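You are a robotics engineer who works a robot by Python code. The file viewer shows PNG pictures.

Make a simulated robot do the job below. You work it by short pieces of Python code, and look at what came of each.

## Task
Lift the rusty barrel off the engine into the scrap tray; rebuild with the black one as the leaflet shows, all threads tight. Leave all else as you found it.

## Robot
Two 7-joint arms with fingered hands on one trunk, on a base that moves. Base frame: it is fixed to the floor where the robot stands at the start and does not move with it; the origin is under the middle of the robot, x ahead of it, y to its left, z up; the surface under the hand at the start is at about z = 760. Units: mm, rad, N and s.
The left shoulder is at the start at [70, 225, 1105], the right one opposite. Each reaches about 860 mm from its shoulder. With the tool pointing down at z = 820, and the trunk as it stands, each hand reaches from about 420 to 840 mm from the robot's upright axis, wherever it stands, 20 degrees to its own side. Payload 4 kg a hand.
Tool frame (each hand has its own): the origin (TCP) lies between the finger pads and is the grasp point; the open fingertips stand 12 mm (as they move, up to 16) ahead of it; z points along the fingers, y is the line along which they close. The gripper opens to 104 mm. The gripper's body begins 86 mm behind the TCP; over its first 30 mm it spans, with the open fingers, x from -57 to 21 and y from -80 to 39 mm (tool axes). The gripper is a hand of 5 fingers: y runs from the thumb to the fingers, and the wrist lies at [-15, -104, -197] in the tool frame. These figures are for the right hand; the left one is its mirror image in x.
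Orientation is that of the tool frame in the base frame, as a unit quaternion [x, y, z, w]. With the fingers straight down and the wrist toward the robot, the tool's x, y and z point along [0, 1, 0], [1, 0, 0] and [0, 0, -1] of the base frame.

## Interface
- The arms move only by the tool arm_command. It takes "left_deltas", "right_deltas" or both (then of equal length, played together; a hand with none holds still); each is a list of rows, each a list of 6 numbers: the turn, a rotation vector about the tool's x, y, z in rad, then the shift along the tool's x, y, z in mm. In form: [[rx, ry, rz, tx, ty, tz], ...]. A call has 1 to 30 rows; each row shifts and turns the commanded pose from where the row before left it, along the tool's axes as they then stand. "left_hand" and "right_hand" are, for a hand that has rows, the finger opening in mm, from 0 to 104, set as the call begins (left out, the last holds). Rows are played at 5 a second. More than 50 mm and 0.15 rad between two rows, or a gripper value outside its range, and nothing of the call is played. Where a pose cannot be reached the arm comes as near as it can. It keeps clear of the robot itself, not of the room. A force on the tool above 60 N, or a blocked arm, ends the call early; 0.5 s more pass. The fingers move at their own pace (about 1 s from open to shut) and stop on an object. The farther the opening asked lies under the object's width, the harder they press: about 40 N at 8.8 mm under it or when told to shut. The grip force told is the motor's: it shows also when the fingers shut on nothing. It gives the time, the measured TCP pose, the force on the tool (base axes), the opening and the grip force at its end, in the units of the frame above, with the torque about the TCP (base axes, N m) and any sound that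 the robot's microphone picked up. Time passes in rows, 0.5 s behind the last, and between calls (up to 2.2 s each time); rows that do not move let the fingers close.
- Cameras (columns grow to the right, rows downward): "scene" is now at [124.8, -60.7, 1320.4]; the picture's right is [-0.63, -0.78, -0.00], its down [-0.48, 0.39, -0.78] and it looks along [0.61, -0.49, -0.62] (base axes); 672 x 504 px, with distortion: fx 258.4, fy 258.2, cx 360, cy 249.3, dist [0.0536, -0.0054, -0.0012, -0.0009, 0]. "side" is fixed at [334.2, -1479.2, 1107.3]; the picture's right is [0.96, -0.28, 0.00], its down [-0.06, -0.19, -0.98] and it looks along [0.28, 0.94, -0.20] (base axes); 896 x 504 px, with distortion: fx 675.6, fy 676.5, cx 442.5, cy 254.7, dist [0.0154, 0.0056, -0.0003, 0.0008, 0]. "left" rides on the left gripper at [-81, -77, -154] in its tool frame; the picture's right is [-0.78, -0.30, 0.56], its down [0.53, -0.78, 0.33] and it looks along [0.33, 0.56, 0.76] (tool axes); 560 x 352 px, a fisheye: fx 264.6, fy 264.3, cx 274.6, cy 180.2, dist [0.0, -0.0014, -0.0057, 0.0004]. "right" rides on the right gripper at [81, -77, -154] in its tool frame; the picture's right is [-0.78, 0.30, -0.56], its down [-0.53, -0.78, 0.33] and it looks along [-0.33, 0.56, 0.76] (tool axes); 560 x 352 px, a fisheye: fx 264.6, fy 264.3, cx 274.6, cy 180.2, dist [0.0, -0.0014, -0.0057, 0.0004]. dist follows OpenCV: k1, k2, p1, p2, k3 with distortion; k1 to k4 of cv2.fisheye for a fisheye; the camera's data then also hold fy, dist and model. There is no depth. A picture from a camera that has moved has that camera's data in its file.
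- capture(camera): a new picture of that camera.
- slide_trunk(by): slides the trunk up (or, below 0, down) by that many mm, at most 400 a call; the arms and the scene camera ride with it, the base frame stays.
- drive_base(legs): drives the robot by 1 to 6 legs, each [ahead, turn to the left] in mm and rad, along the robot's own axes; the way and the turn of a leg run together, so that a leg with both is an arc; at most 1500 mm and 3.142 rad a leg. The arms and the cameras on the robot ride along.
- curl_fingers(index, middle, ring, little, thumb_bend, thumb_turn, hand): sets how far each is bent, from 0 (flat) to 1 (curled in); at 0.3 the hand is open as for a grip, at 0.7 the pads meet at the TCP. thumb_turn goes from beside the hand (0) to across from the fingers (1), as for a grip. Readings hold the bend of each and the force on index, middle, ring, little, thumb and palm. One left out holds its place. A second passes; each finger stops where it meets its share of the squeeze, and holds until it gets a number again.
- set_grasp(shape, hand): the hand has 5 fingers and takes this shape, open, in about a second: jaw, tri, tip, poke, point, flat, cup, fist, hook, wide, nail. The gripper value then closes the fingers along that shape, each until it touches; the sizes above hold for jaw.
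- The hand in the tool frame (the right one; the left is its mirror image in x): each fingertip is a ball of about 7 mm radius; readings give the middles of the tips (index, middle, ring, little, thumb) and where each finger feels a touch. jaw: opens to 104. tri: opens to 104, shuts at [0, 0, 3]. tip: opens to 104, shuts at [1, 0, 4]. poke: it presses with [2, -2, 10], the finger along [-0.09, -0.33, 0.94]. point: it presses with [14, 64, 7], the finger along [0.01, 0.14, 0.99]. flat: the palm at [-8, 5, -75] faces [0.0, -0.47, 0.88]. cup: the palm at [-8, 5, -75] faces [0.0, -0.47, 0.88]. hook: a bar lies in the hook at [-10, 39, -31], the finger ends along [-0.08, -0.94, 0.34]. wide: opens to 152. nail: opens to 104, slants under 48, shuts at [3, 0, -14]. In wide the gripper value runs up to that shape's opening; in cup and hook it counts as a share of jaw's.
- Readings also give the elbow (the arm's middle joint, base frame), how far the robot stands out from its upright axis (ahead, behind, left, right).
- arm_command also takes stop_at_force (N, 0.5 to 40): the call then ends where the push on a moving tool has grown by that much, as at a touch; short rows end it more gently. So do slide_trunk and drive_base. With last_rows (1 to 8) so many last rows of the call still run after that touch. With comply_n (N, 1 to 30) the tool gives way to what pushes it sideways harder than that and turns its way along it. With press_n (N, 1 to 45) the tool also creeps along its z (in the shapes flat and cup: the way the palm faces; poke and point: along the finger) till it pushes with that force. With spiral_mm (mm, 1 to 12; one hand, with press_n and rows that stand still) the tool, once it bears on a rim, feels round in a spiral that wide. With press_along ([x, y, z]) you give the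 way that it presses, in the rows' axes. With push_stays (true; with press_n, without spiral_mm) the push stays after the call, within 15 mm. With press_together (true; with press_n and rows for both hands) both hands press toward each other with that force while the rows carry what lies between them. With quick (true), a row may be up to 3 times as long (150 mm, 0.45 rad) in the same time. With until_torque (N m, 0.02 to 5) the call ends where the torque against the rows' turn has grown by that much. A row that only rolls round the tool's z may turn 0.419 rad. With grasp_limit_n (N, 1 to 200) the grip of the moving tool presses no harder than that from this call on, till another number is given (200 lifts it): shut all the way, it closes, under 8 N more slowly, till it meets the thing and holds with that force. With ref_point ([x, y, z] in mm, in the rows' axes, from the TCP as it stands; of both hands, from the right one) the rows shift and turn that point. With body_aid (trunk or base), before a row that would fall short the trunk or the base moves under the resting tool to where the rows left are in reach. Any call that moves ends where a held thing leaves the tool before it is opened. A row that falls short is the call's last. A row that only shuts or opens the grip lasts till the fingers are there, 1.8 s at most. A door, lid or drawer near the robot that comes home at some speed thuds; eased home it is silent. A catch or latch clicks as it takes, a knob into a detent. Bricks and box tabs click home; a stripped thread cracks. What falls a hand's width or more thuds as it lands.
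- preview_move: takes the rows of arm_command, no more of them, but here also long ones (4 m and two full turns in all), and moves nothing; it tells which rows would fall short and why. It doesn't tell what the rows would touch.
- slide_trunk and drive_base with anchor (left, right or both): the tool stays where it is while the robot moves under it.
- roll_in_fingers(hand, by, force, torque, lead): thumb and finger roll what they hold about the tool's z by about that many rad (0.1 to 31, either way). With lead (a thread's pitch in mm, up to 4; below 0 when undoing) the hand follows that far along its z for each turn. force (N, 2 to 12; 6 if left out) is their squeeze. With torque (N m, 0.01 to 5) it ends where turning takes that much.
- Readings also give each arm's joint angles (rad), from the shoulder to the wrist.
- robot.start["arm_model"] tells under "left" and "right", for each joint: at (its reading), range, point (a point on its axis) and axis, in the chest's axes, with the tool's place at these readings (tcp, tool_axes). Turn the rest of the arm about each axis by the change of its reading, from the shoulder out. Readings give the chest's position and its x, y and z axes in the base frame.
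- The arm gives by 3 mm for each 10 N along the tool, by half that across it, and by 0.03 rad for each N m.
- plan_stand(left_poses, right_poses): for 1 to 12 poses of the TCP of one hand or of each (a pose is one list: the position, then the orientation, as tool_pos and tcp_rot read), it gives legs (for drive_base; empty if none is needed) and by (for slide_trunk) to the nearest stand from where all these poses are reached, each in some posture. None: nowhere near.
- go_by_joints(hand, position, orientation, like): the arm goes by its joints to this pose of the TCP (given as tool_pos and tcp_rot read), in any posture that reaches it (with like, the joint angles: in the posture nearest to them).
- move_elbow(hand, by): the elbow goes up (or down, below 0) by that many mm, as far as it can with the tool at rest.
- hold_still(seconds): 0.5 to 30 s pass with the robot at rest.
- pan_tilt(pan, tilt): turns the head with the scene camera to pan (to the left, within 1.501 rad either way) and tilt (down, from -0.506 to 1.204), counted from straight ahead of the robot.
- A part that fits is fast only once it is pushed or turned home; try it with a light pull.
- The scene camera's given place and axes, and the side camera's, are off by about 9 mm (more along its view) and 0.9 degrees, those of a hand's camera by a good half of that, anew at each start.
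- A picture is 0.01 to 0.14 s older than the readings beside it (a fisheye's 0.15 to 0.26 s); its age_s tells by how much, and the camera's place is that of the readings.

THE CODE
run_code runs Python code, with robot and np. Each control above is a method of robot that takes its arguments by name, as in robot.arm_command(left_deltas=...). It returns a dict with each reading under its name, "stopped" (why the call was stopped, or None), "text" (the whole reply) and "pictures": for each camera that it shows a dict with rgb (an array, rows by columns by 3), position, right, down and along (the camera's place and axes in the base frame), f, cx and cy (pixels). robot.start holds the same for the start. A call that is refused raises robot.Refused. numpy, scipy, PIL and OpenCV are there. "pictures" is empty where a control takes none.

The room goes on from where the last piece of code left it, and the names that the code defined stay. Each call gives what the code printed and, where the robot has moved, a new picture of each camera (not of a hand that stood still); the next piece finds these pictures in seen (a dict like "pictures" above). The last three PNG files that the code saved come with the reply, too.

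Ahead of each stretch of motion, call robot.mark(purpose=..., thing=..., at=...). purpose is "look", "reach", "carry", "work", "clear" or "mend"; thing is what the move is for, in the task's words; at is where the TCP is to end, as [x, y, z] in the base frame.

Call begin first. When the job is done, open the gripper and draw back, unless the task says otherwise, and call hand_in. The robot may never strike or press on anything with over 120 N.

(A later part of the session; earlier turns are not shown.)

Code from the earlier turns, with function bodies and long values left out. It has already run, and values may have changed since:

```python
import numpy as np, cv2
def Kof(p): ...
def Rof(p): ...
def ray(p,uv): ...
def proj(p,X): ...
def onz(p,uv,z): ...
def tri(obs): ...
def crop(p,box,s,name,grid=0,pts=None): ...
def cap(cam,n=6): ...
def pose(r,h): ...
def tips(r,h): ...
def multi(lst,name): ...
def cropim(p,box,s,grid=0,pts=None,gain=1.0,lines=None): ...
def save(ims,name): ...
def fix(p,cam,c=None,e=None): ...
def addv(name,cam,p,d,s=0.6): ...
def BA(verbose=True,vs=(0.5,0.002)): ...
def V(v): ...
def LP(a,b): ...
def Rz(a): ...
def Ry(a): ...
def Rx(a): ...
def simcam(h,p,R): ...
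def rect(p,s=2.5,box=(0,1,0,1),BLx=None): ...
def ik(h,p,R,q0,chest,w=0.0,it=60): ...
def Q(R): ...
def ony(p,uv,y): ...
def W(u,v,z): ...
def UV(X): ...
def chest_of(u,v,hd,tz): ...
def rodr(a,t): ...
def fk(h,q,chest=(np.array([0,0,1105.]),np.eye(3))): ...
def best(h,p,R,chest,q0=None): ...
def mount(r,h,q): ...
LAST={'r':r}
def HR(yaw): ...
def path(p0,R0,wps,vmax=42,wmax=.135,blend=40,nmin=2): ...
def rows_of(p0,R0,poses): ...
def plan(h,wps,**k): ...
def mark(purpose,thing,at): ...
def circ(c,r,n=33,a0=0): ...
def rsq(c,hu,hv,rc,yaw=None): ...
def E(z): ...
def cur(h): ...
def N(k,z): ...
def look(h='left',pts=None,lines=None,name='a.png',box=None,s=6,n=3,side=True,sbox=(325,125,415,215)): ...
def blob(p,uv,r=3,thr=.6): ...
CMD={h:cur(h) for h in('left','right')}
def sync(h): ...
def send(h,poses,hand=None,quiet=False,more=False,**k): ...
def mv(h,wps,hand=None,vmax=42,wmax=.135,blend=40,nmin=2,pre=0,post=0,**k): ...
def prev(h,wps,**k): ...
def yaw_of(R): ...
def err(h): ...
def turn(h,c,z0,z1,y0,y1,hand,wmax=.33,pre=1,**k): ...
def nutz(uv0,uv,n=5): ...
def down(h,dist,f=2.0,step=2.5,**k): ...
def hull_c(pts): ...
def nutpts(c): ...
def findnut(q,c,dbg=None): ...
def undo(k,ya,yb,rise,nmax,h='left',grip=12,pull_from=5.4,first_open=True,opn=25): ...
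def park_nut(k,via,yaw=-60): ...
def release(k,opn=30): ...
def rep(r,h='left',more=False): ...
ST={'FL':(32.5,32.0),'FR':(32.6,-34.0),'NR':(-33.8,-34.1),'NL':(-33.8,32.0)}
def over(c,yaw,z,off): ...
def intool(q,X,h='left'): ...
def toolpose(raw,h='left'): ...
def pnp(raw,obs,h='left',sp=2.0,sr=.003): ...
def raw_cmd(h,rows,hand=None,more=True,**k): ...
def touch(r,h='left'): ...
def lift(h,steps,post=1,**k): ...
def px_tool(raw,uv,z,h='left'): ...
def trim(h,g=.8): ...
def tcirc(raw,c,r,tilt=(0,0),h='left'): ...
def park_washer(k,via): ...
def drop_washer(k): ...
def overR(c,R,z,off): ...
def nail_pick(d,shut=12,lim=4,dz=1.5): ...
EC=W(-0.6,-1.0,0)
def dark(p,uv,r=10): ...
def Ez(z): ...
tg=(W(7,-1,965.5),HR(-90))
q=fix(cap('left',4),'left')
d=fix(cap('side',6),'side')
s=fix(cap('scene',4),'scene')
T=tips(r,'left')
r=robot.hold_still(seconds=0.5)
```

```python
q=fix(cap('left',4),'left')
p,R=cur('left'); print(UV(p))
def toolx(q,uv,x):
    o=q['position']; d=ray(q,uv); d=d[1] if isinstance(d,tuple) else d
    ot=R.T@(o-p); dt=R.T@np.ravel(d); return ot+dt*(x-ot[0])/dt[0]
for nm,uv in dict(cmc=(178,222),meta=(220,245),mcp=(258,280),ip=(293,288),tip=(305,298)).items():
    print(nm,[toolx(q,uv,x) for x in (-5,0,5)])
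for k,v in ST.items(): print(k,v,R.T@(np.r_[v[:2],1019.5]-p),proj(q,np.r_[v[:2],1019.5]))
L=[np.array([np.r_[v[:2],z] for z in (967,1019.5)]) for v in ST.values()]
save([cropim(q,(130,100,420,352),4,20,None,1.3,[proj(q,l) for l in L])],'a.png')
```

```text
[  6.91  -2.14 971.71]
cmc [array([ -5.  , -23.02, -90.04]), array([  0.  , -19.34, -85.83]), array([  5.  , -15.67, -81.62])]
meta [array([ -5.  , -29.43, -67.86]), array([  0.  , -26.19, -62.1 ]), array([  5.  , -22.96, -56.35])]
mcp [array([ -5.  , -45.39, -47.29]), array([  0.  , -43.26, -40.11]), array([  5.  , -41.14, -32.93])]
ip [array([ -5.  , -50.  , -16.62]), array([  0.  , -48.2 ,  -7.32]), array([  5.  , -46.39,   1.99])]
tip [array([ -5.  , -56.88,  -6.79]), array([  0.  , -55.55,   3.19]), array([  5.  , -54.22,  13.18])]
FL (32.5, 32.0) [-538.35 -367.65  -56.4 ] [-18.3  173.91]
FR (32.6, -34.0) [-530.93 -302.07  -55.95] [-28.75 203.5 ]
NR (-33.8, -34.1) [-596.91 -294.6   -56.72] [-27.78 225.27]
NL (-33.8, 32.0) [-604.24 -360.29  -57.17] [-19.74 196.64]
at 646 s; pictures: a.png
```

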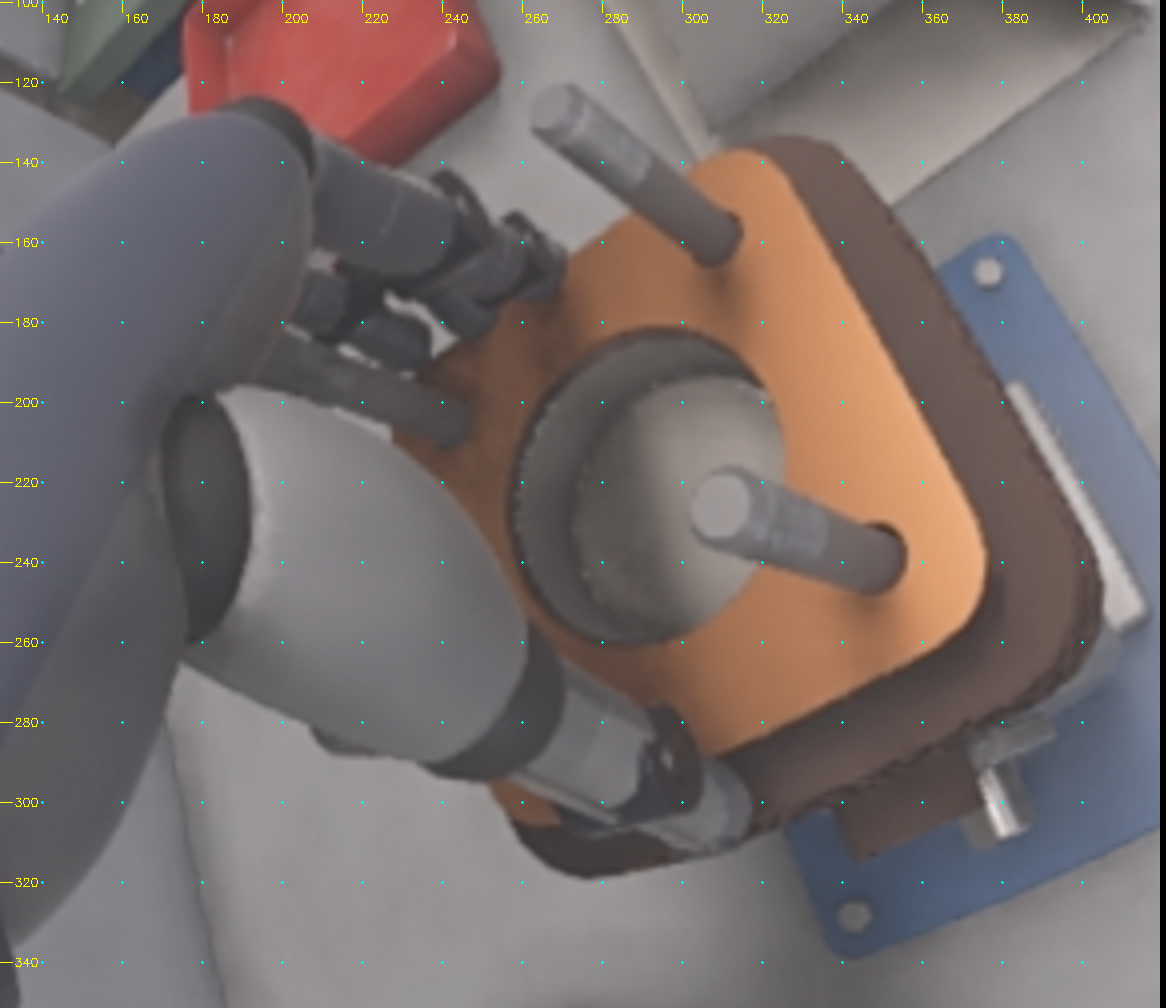

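```python
for k,v in ST.items(): print(k,R.T@(W(*v,1019.5)-p),proj(q,W(*v,1019.5)))
L=[np.array([W(*v,z) for z in (967,1019.5)]) for v in ST.values()]+[circ(W(*v,1019.5),4) for v in ST.values()]+[rsq(np.r_[EC[:2],967],49,49,13)]
save([cropim(q,(170,110,400,330),6,20,proj(q,tips(LAST['r'],'left')),1.3,[proj(q,l) for l in L])],'a.png')
s=fix(cap('scene',8),'scene')
save([cropim(s,(375,235,460,325),12,10,proj(s,tips(LAST['r'],'left')),1.3,[proj(s,l) for l in L]),cropim(s,(375,235,460,325),12,0,None,1.3)],'b.png')
```

```text
FL [ 26.13 -33.91 -47.65] [210.1  279.99]
FR [ 26.31  32.08 -47.29] [191.98 186.19]
NR [-40.08  32.27 -48.11] [266.09 124.86]
NL [-40.16 -33.83 -48.47] [309.2  224.83]
at 646 s; pictures: a.png
```

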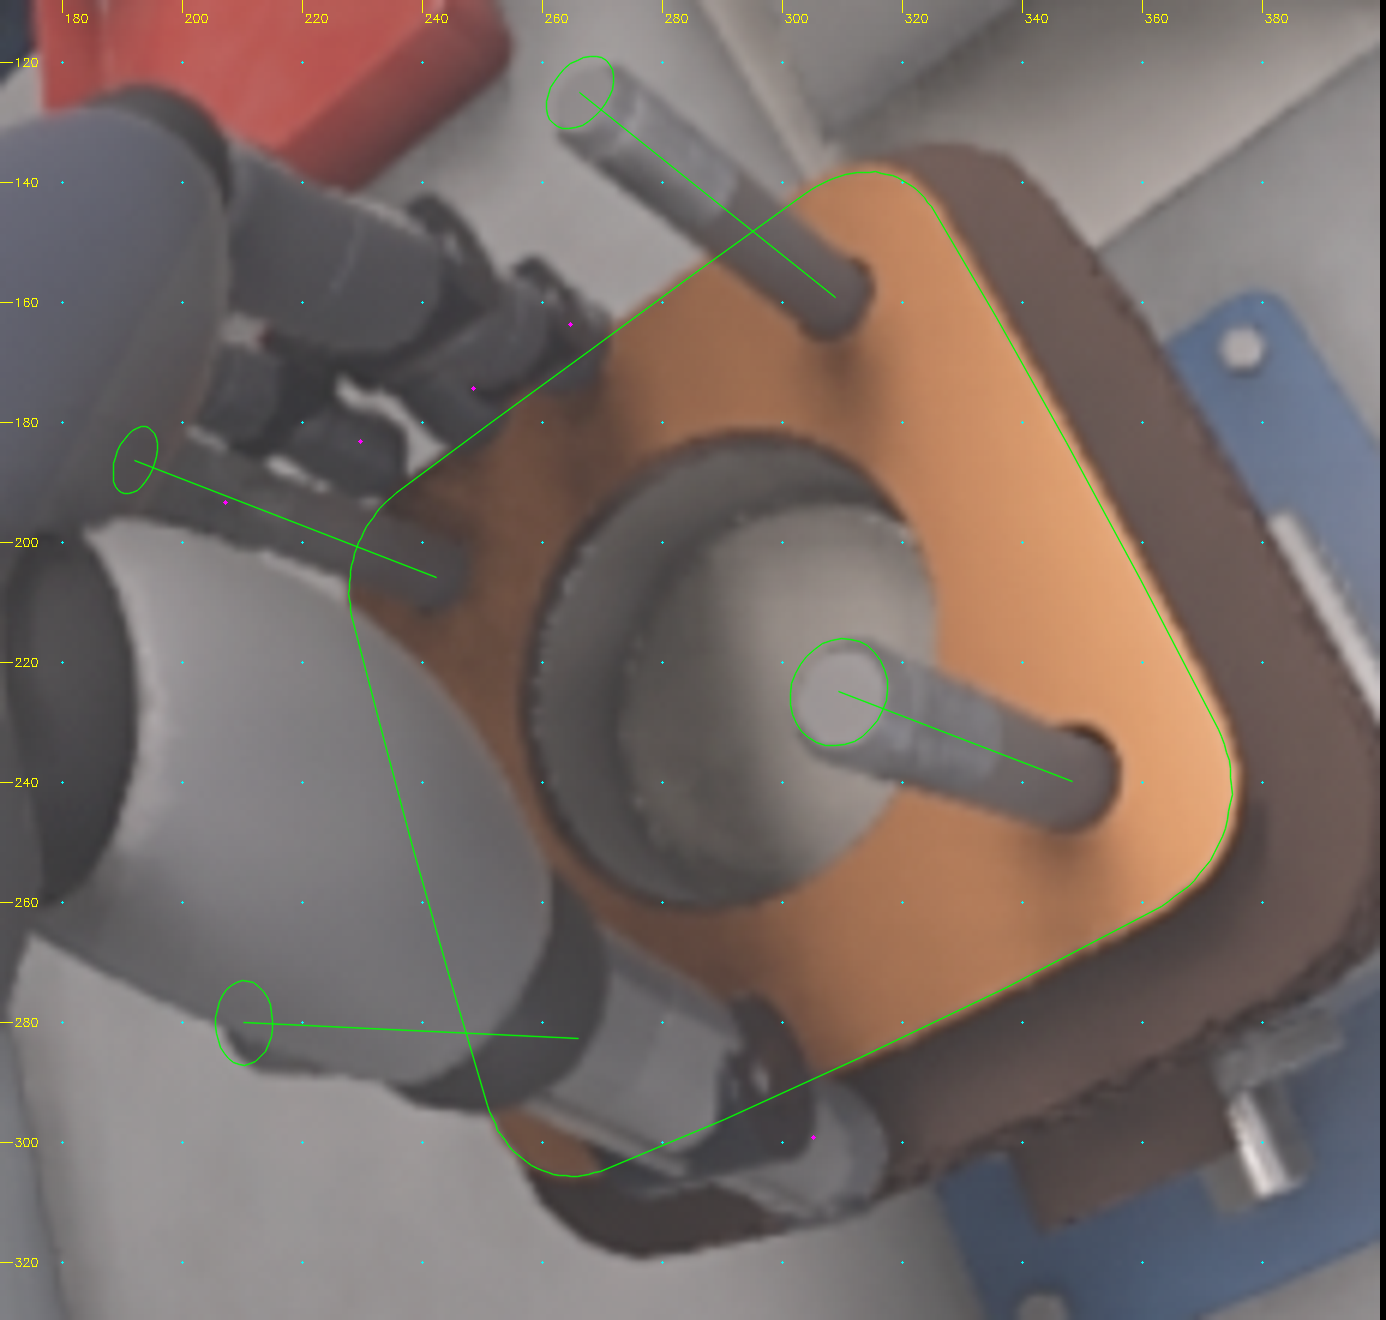

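```python
mark('mend','copper head gasket',W(7,-1,966))
r=send('left',[CMD['left']]*4,hand=86,grasp_limit_n=5,more=True); print(touch(r)); print(r['left_fingertips'])
q=look('left',pts=tips(r,'left'),lines=[rsq(np.r_[EC[:2],967],49.5,49.5,13)],box=(190,120,390,330),s=5,sbox=(335,170,415,240))
```

```text
t 647.0 left uvz [  6.86  -2.87 971.2 ] rpy [  0.66  -0.49 -90.13] F [-0.67  0.63 10.2 ] M [-0.19 -0.1   0.  ] gap 94.0 grip 5.1 stop: None
    ff [4.3, 0.6, 0.0, 0.0, 0.0, 0.1] tips [-6.2, 52.4, 4.6] [-0.2, -56.9, 1.9] q [1.162, 0.403, -1.578, 1.773, 1.293, -0.841, -0.225] elbow [ -47.69  403.8  1201.1 ] chest z 1324.0 ['of: [2.793, -1.92]']
['left_touch: [[-6.0, 50.4, 4.4], [11.0, 50.8, 3.6], -, -, -]']
[[-6.2, 52.4, 4.6], [10.9, 53.1, 4.3], [28.1, 53.1, -1.2], [43.1, 47.5, -14.4], [-0.2, -56.9, 1.9]]
at 647 s; pictures: scene, side, a.png
```

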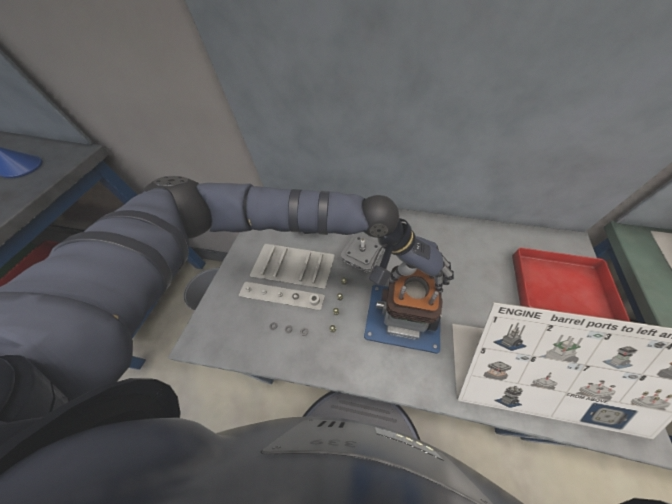

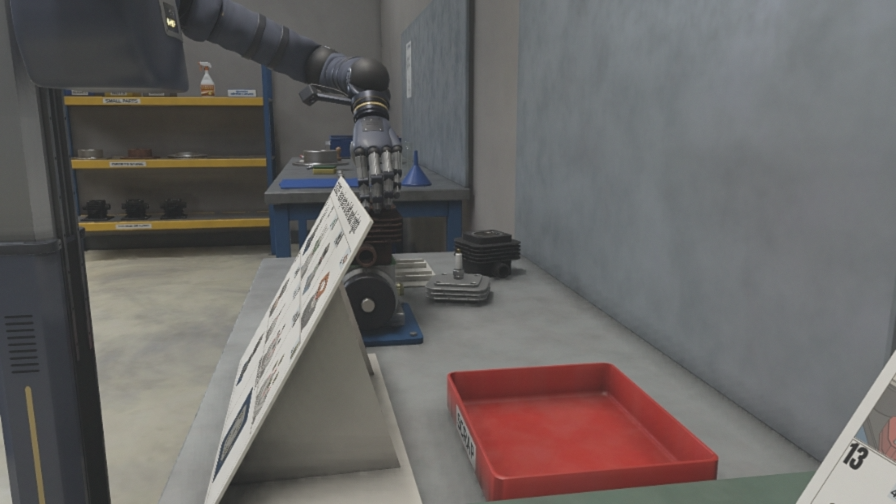

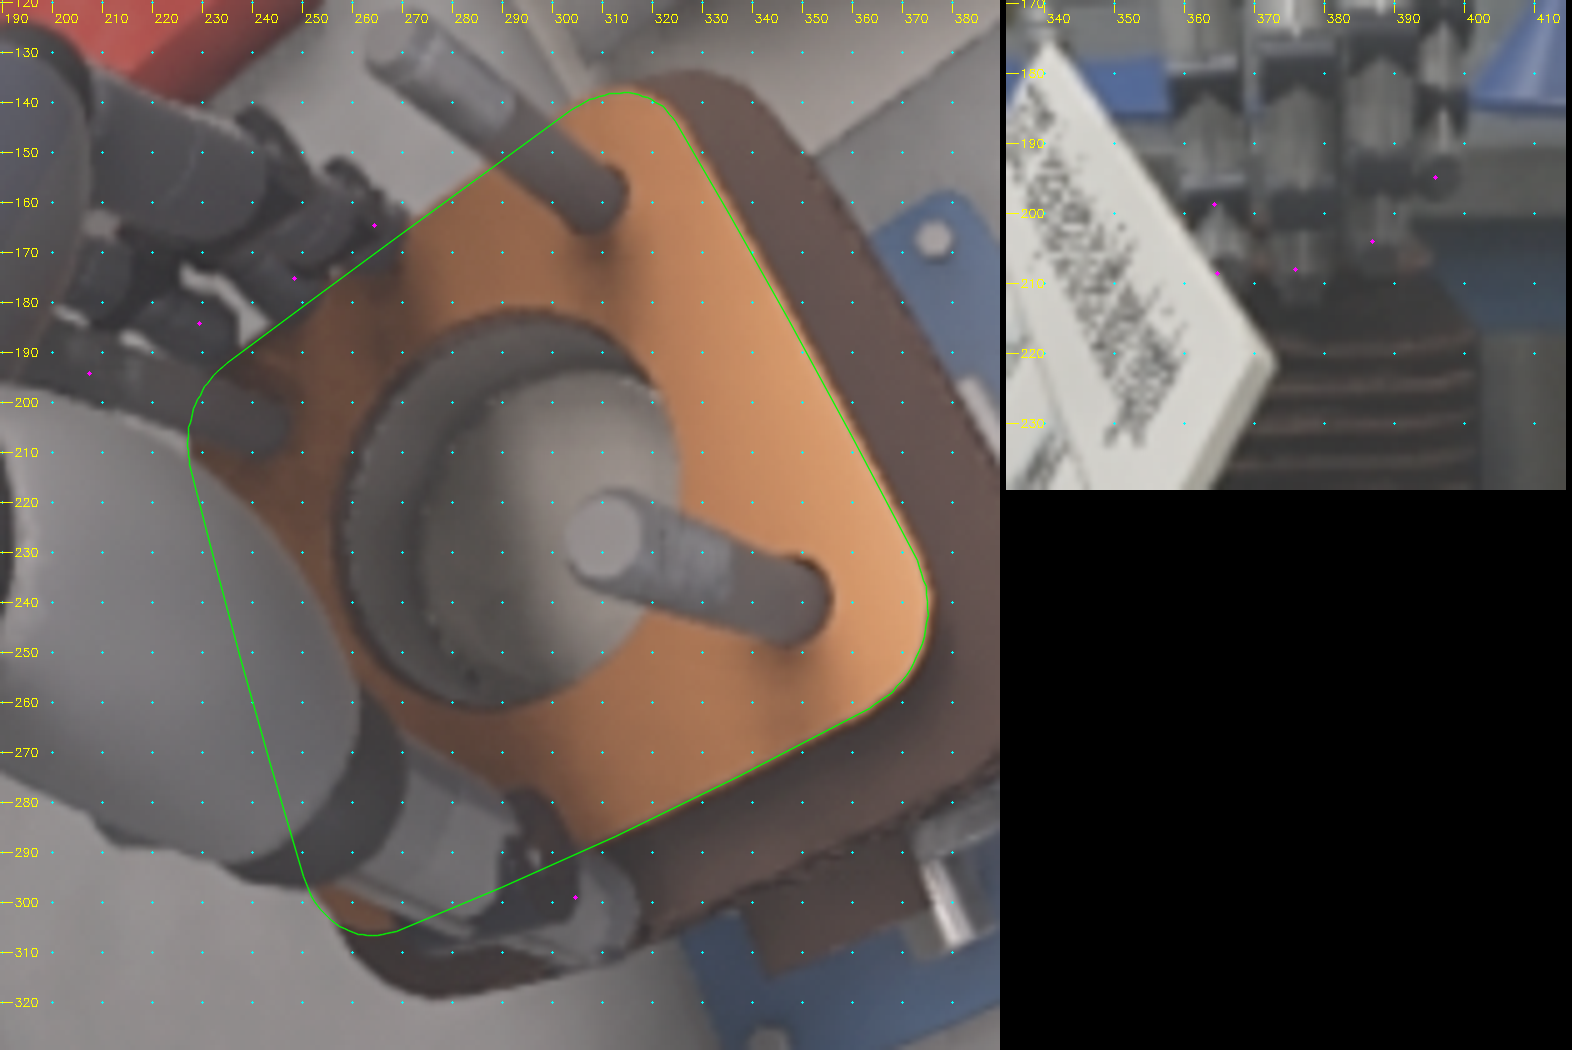

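```python
mark('carry','copper head gasket',W(7,-1.5,978))
p0,R0=CMD['left']
ps=[(p0+W(0,-.8*min(1,z/6),z)-W(0,0,0),R0) for z in (2,4,6,9,12,12,12)]
r=send('left',ps,grasp_limit_n=7,more=True); print(touch(r)); print(r['left_fingertips'])
q=look('left',pts=tips(r,'left'),lines=[rsq(np.r_[EC[:2],967],49.5,49.5,13)],box=(190,120,390,330),s=5,sbox=(335,170,415,240))
```

```text
t 648.9 left uvz [  7.15  -2.74 978.9 ] rpy [  0.36   0.32 -89.89] F [-0.15  1.39  4.3 ] M [0.17 0.02 0.  ] gap 87.7 grip 6.5 stop: None
    ff [0.5, 0.2, 0.1, 0.0, 0.0, 0.0] tips [-5.9, 47.3, 5.6] [-0.2, -43.7, 3.5] q [1.178, 0.4, -1.571, 1.782, 1.307, -0.867, -0.213] elbow [ -49.83  404.07 1204.1 ] chest z 1325.4 ['f: [2.793, -2.967]']
['left_touch: [[-5.8, 46.5, 10.9], -, -, -, -]']
[[-5.9, 47.3, 5.6], [11.4, 51.3, 4.0], [27.9, 49.9, 0.1], [43.1, 47.5, -14.4], [-0.2, -43.7, 3.5]]
at 649 s; pictures: scene, left, side, a.png
```

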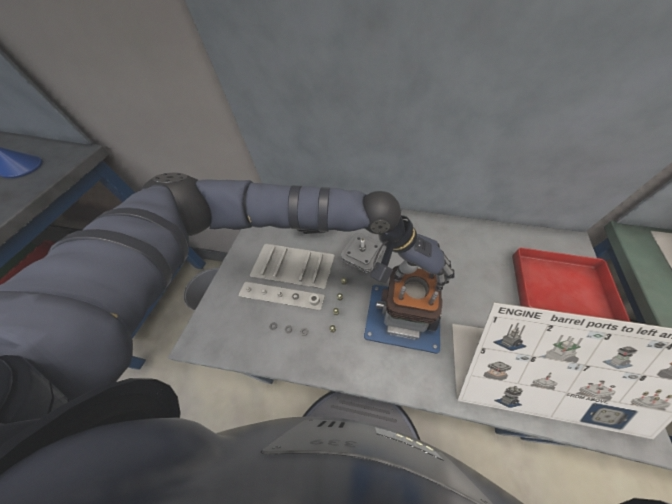

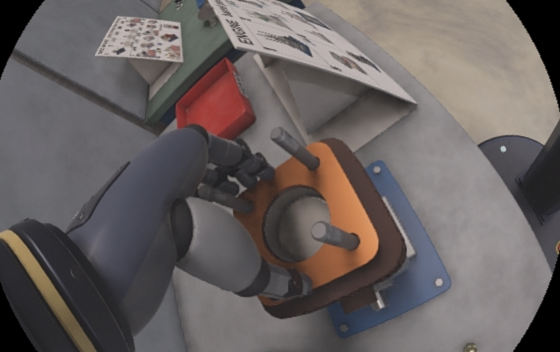

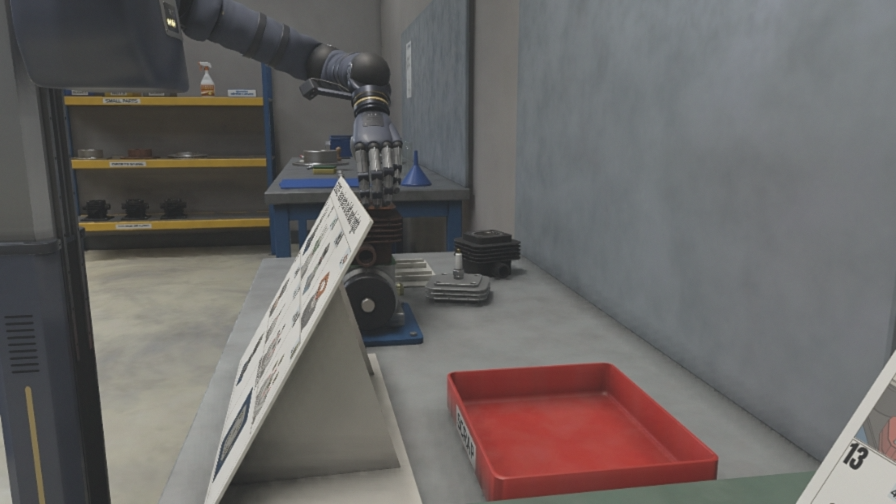

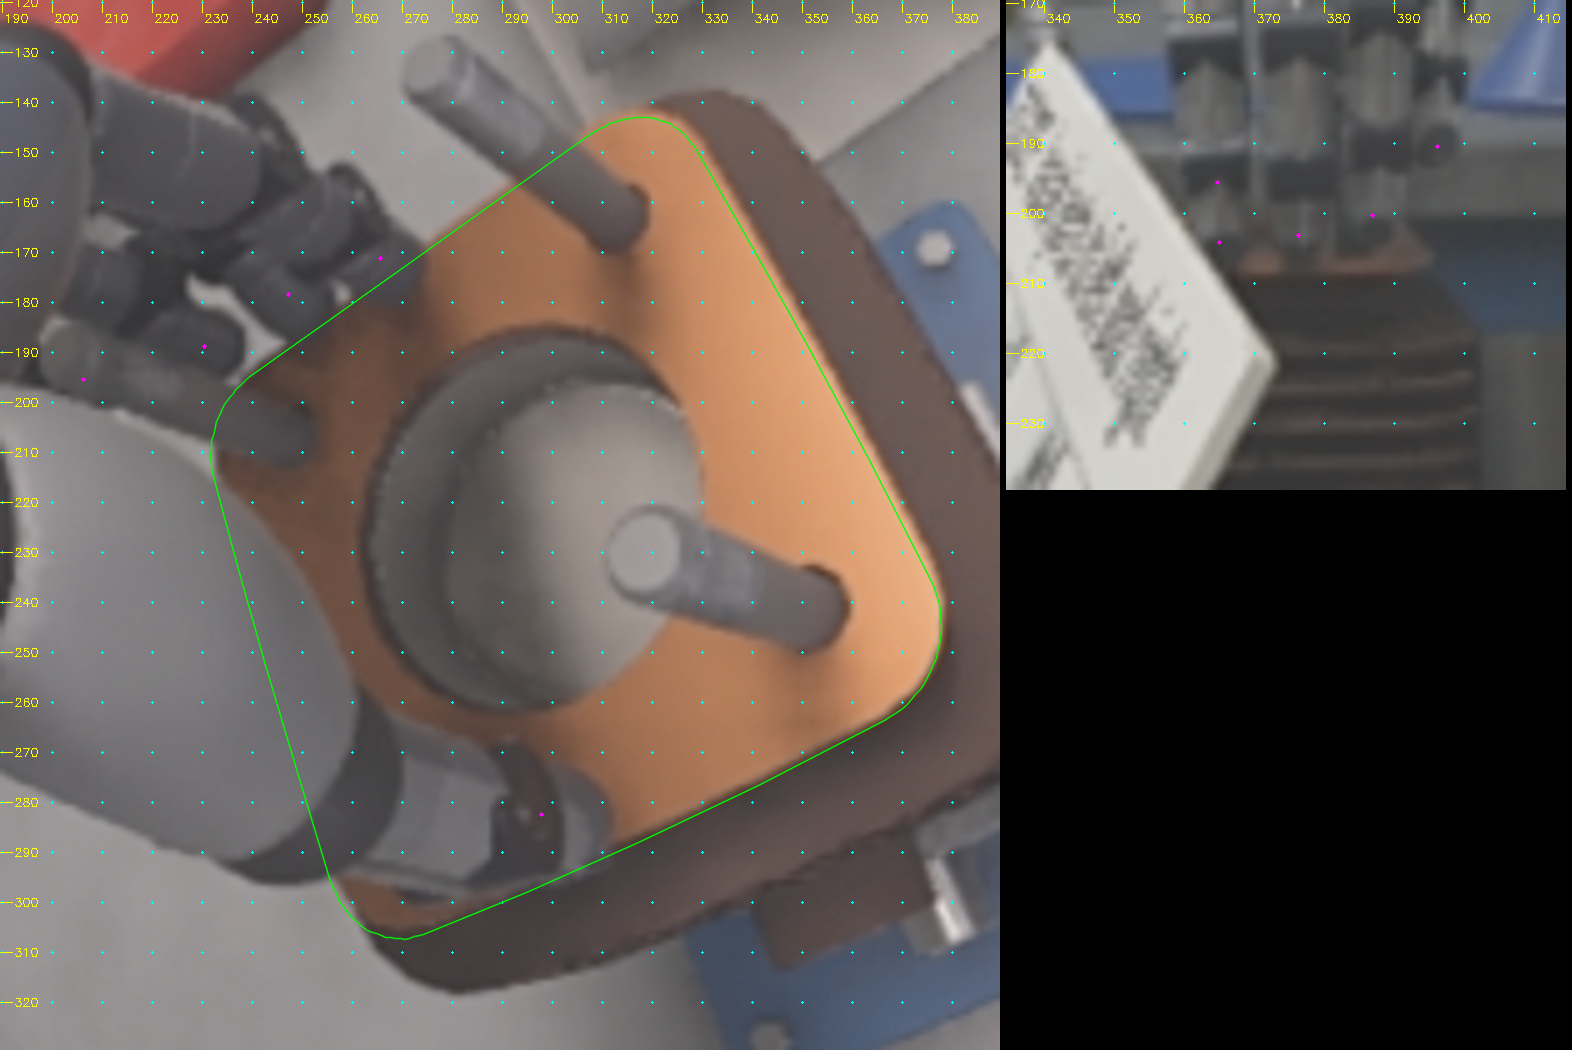

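```python
RG=HR(-90)@Rx(-2)
mark('mend','copper head gasket',W(7,-1,965))
r=mv('left',[(W(7,-1,981),RG)],hand=113,post=2,more=True); print(UV(cur('left')[0]))
r=down('left',16,f=3,step=4,more=True); print(touch(r)); print(r['left_fingertips'])
r=send('left',[CMD['left']]*2,more=True); print(UV(CMD['left'][0]),UV(cur('left')[0]))
q=look('left',pts=tips(r,'left'),lines=[rsq(np.r_[EC[:2],967],49.5,49.5,13)],box=(190,120,390,330),s=5,sbox=(335,170,415,240))
```

```text
t 650.0 left uvz [  7.1   -3.14 982.5 ] rpy [  0.01  -1.95 -90.01] F [-0.24  0.38  0.4 ] M [ 0.   -0.03  0.01] gap 113.5 grip 0.0 stop: None
    ff [0.0, 0.0, 0.1, 0.0, 0.1, 0.1] tips [-5.6, 62.3, 0.3] [0.1, -63.1, -1.1] q [1.164, 0.422, -1.559, 1.794, 1.318, -0.836, -0.237] elbow [ -49.61  409.32 1203.3 ] chest z 1325.2 ['of: [2.793, -1.92]']
[  7.7   -2.91 982.12]
t 651.3 left uvz [  7.1   -2.24 964.8 ] rpy [  0.01  -1.95 -90.01] F [-0.23  0.28  0.  ] M [ 0.02 -0.02 -0.01] gap 112.1 grip 0.0 stop: None
    ff [0.0, 0.0, 0.0, 0.0, 0.0, 0.0] tips [-6.6, 63.4, 0.7] [-0.5, -64.7, -0.3] q [1.136, 0.419, -1.569, 1.77, 1.302, -0.815, -0.258] elbow [ -53.55  408.59 1194.4 ] chest z 1325.2 ['of: [2.793, -1.92]']
[]
[[-6.6, 63.4, 0.7], [11.1, 63.2, 1.7], [28.6, 63.5, -2.2], [42.3, 60.1, -20.7], [-0.5, -64.7, -0.3]]
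t 651.9 left uvz [  7.08  -3.04 965.9 ] rpy [  0.01  -1.95 -90.01] F [-0.51  0.04 -0.3 ] M [ 0.06  0.05 -0.02] gap 112.1 grip 0.0 stop: None
    ff [0.0, 0.0, 0.1, 0.0, 0.0, 0.1] tips [-6.6, 63.4, 0.7] [-0.5, -64.7, -0.3] q [1.136, 0.419, -1.571, 1.772, 1.3, -0.815, -0.255] elbow [ -57.66  407.53 1193.5 ] chest z 1325.2 ['of: [2.793, -1.92]']
[  7.  -1. 965.] [  6.48  -2.62 965.29]
at 652 s; pictures: scene, left, side, a.png
```

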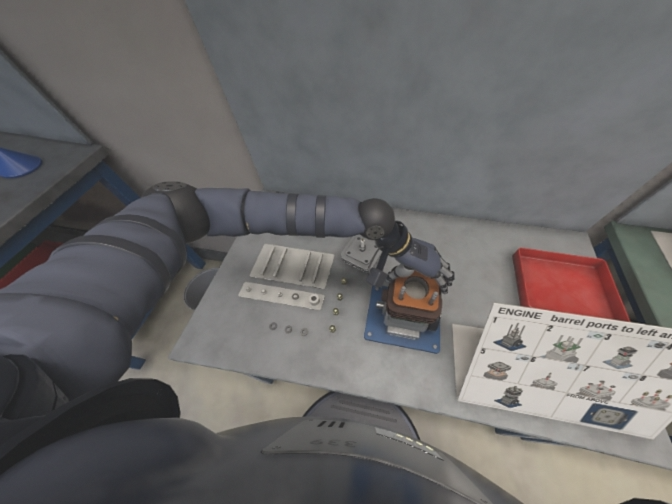

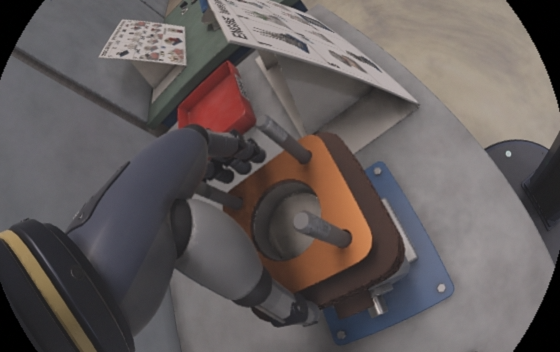

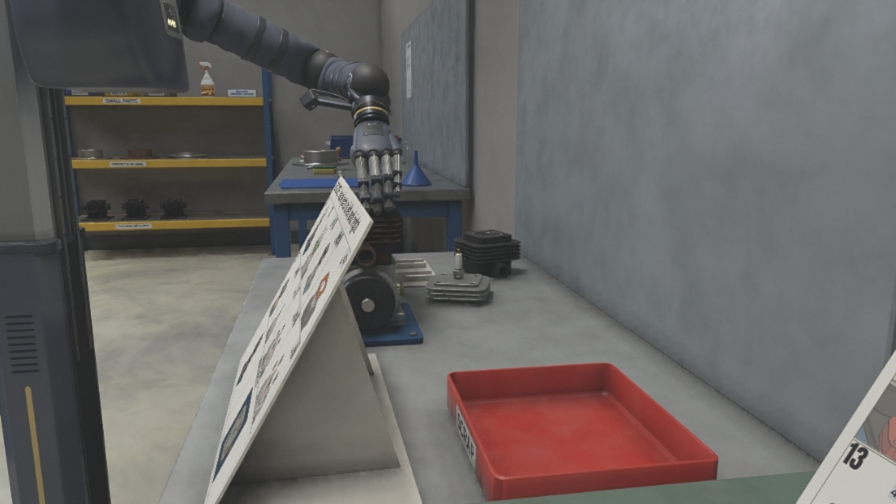

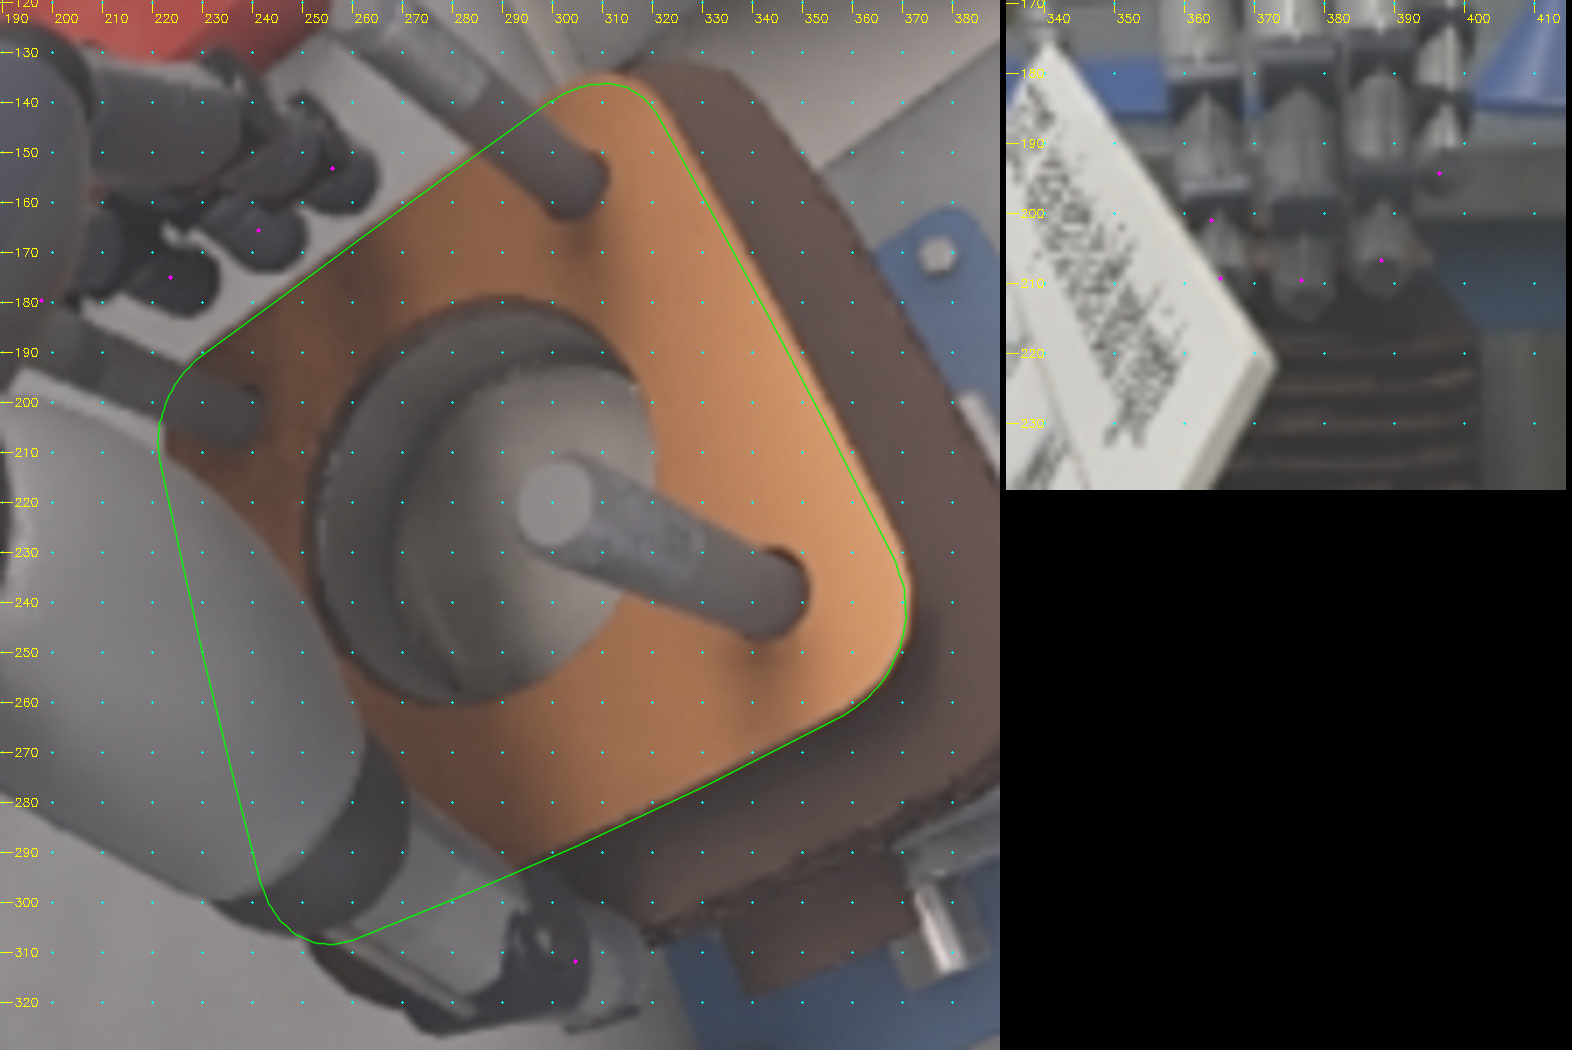

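```python
trim('left',1.0)
mark('reach','copper head gasket',W(7,-1,965))
def fr(r): print('   ',touch(r),np.round([UV(t) for t in tips(r,'left')[[0,1,2,4]]],1).tolist())
r=mv('left',[(W(7,-1,965),RG)],hand=103,post=1,grasp_limit_n=4,more=True); fr(r)
if r['left_ft_force'][2]<2:
    r=send('left',[CMD['left']]*2,hand=99,more=True); fr(r)
q=look('left',pts=tips(r,'left'),lines=[rsq(np.r_[EC[:2],967],49.5,49.5,13)],box=(190,120,390,330),s=5,sbox=(335,170,415,240))
```

```text
t 653.8 left uvz [  6.92   0.26 965.6 ] rpy [  0.01  -1.95 -90.01] F [ 0.64 -0.33  0.4 ] M [ 0.   -0.02 -0.02] gap 96.3 grip 0.9 stop: None
    ff [0.7, 0.1, 0.4, 0.0, 0.0, 0.1] tips [-6.0, 56.8, 3.7] [-0.3, -58.5, 1.8] q [1.136, 0.421, -1.571, 1.77, 1.304, -0.815, -0.26] elbow [ -53.01  409.15 1195.4 ] chest z 1325.2 ['of: [2.793, -1.92]']
    ['left_touch: [[-6.6, 50.2, -0.8], -, [25.5, 40.2, -52.2], -, -]'] [[0.9, -56.6, 963.8], [17.8, -57.6, 963.2], [34.5, -58.7, 968.1], [6.6, 58.7, 961.8]]
t 654.7 left uvz [  7.68  -1.17 965.2 ] rpy [  0.01  -1.95 -90.01] F [-0.63  0.23  1.9 ] M [ 0.04  0.01 -0.02] gap 95.7 grip 2.1 stop: None
    ff [2.1, 0.0, 0.3, 0.0, 0.0, 0.1] tips [-5.8, 53.5, 3.4] [-0.3, -58.5, 1.8] q [1.136, 0.421, -1.569, 1.77, 1.306, -0.813, -0.26] elbow [ -56.03  408.21 1196.4 ] chest z 1325.3 ['of: [2.793, -1.92]']
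    ['left_touch: [[-5.8, 49.5, -0.3], -, -, -, -]'] [[1.9, -54.8, 963.6], [19.2, -57.1, 963.4], [35.0, -58.9, 966.4], [7.4, 57.2, 961.4]]
at 655 s; pictures: scene, left, side, a.png
```

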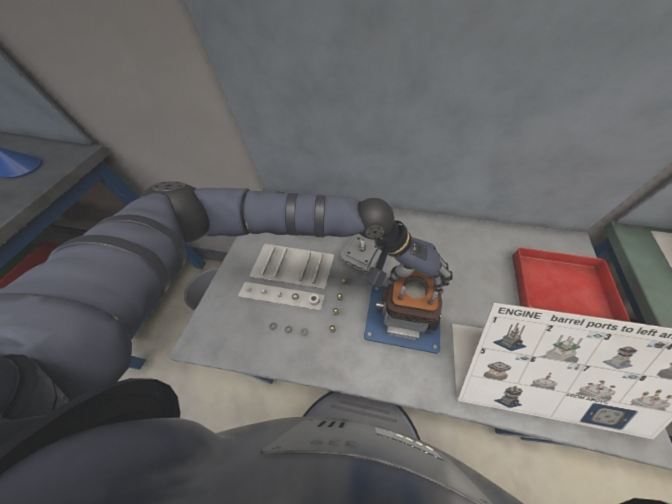

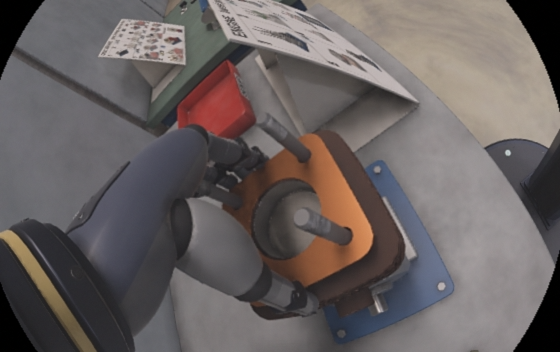

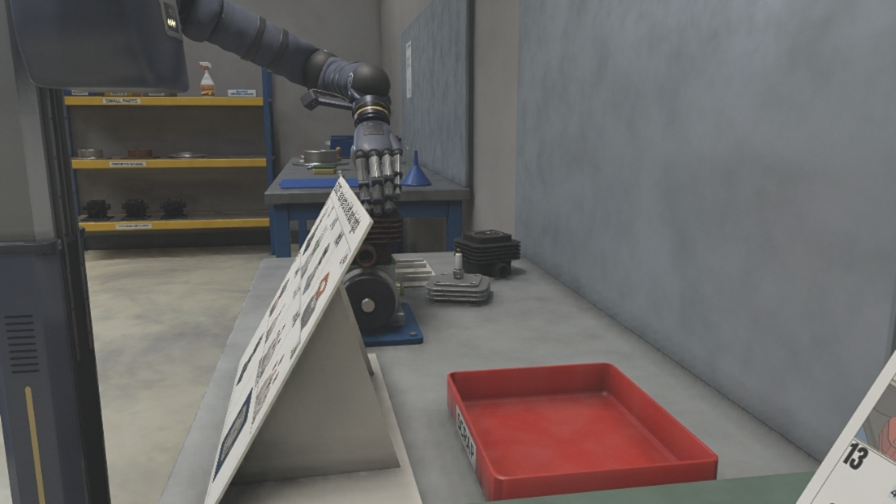

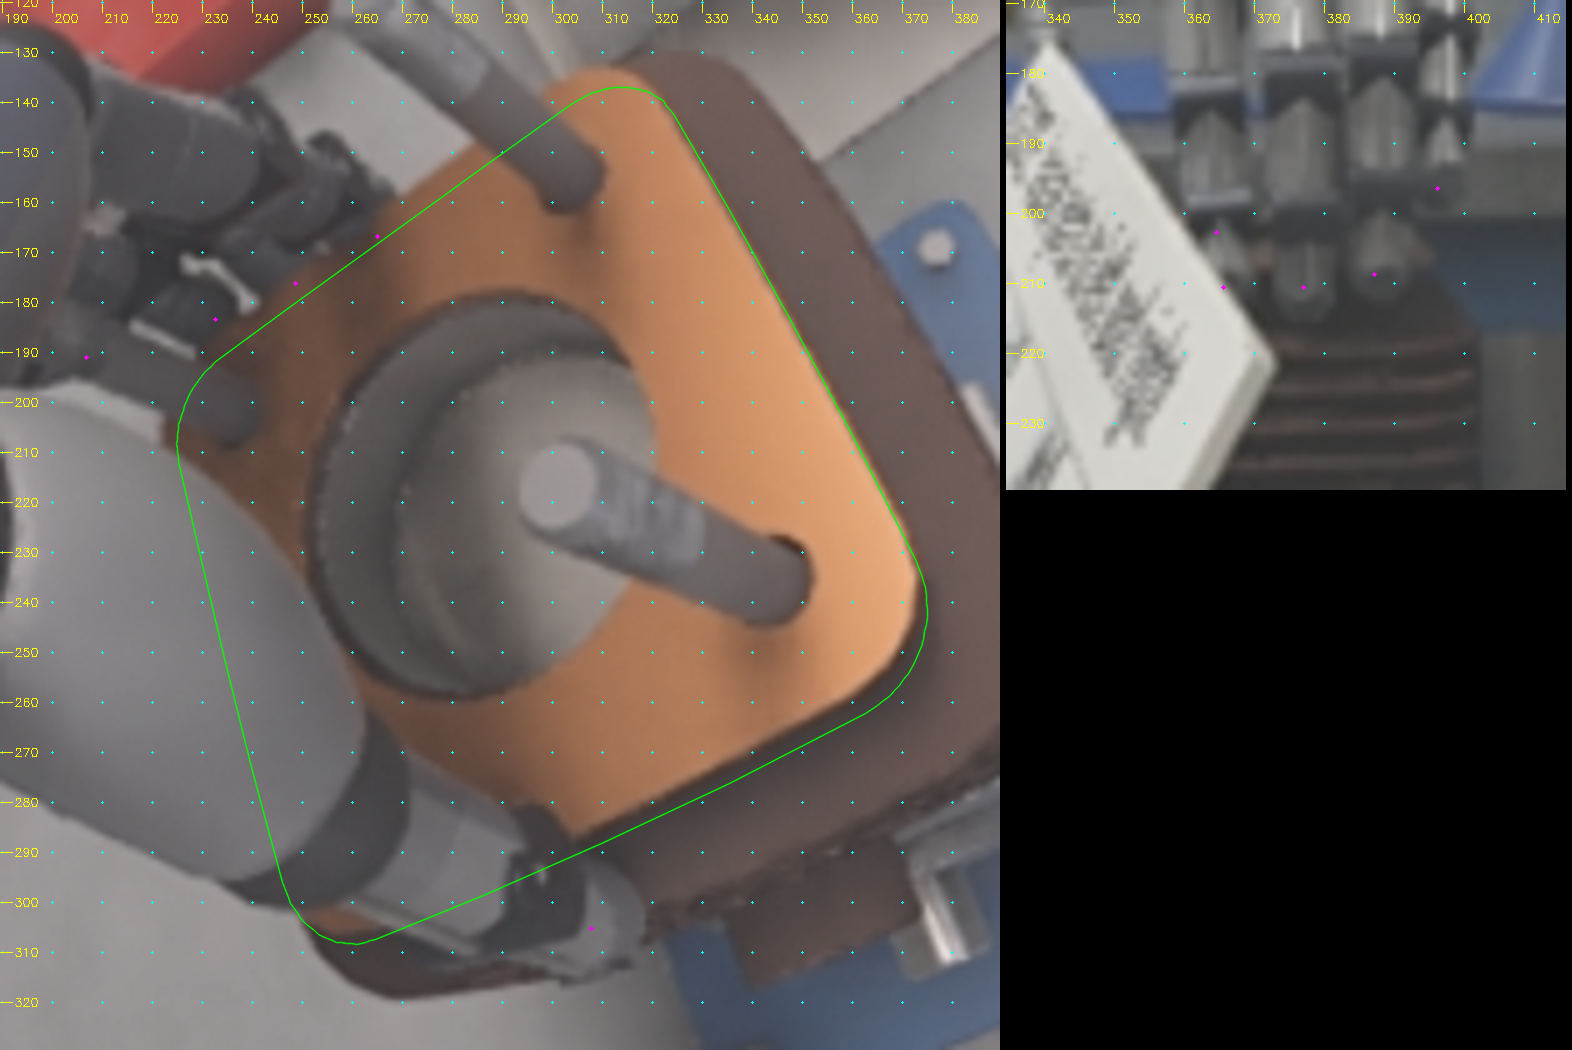

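```python
r=robot.hold_still(seconds=1.0); rep(r,'left',True); fr(r); print(r['left_mean force'],r['left_bend'],UV(cur('left')[0]))
q=look('left',pts=tips(r,'left'),lines=[rsq(np.r_[EC[:2],967],49.5,49.5,13)],box=(210,135,300,215),s=10,sbox=(345,185,405,230),n=8)
```

```text
t 655.7 left uvz [  7.23  -1.62 965.7 ] rpy [  0.11  -2.19 -90.01] F [ 0.14 -2.2   4.1 ] M [-0.06 -0.01  0.  ] gap 95.0 grip 2.0 stop: None
    ff [5.8, 0.0, 0.1, 0.0, 0.0, 0.0] tips [-6.2, 51.8, 4.8] [0.0, -60.2, 1.1] q [1.134, 0.422, -1.567, 1.772, 1.306, -0.81, -0.262] elbow [ -54.85  411.26 1195.8 ] chest z 1325.2 []
    ['left_touch: [[-6.4, 48.6, 0.8], -, -, -, -]'] [[1.0, -53.6, 962.8], [18.7, -57.5, 964.2], [33.9, -60.2, 966.7], [7.3, 58.5, 962.3]]
[-0.32, -1.31, 4.14] [0.33, 0.33, 0.3, 0.43, 0.35, 0.97] [  7.39  -1.83 966.04]
at 656 s; pictures: scene, side, a.png
```

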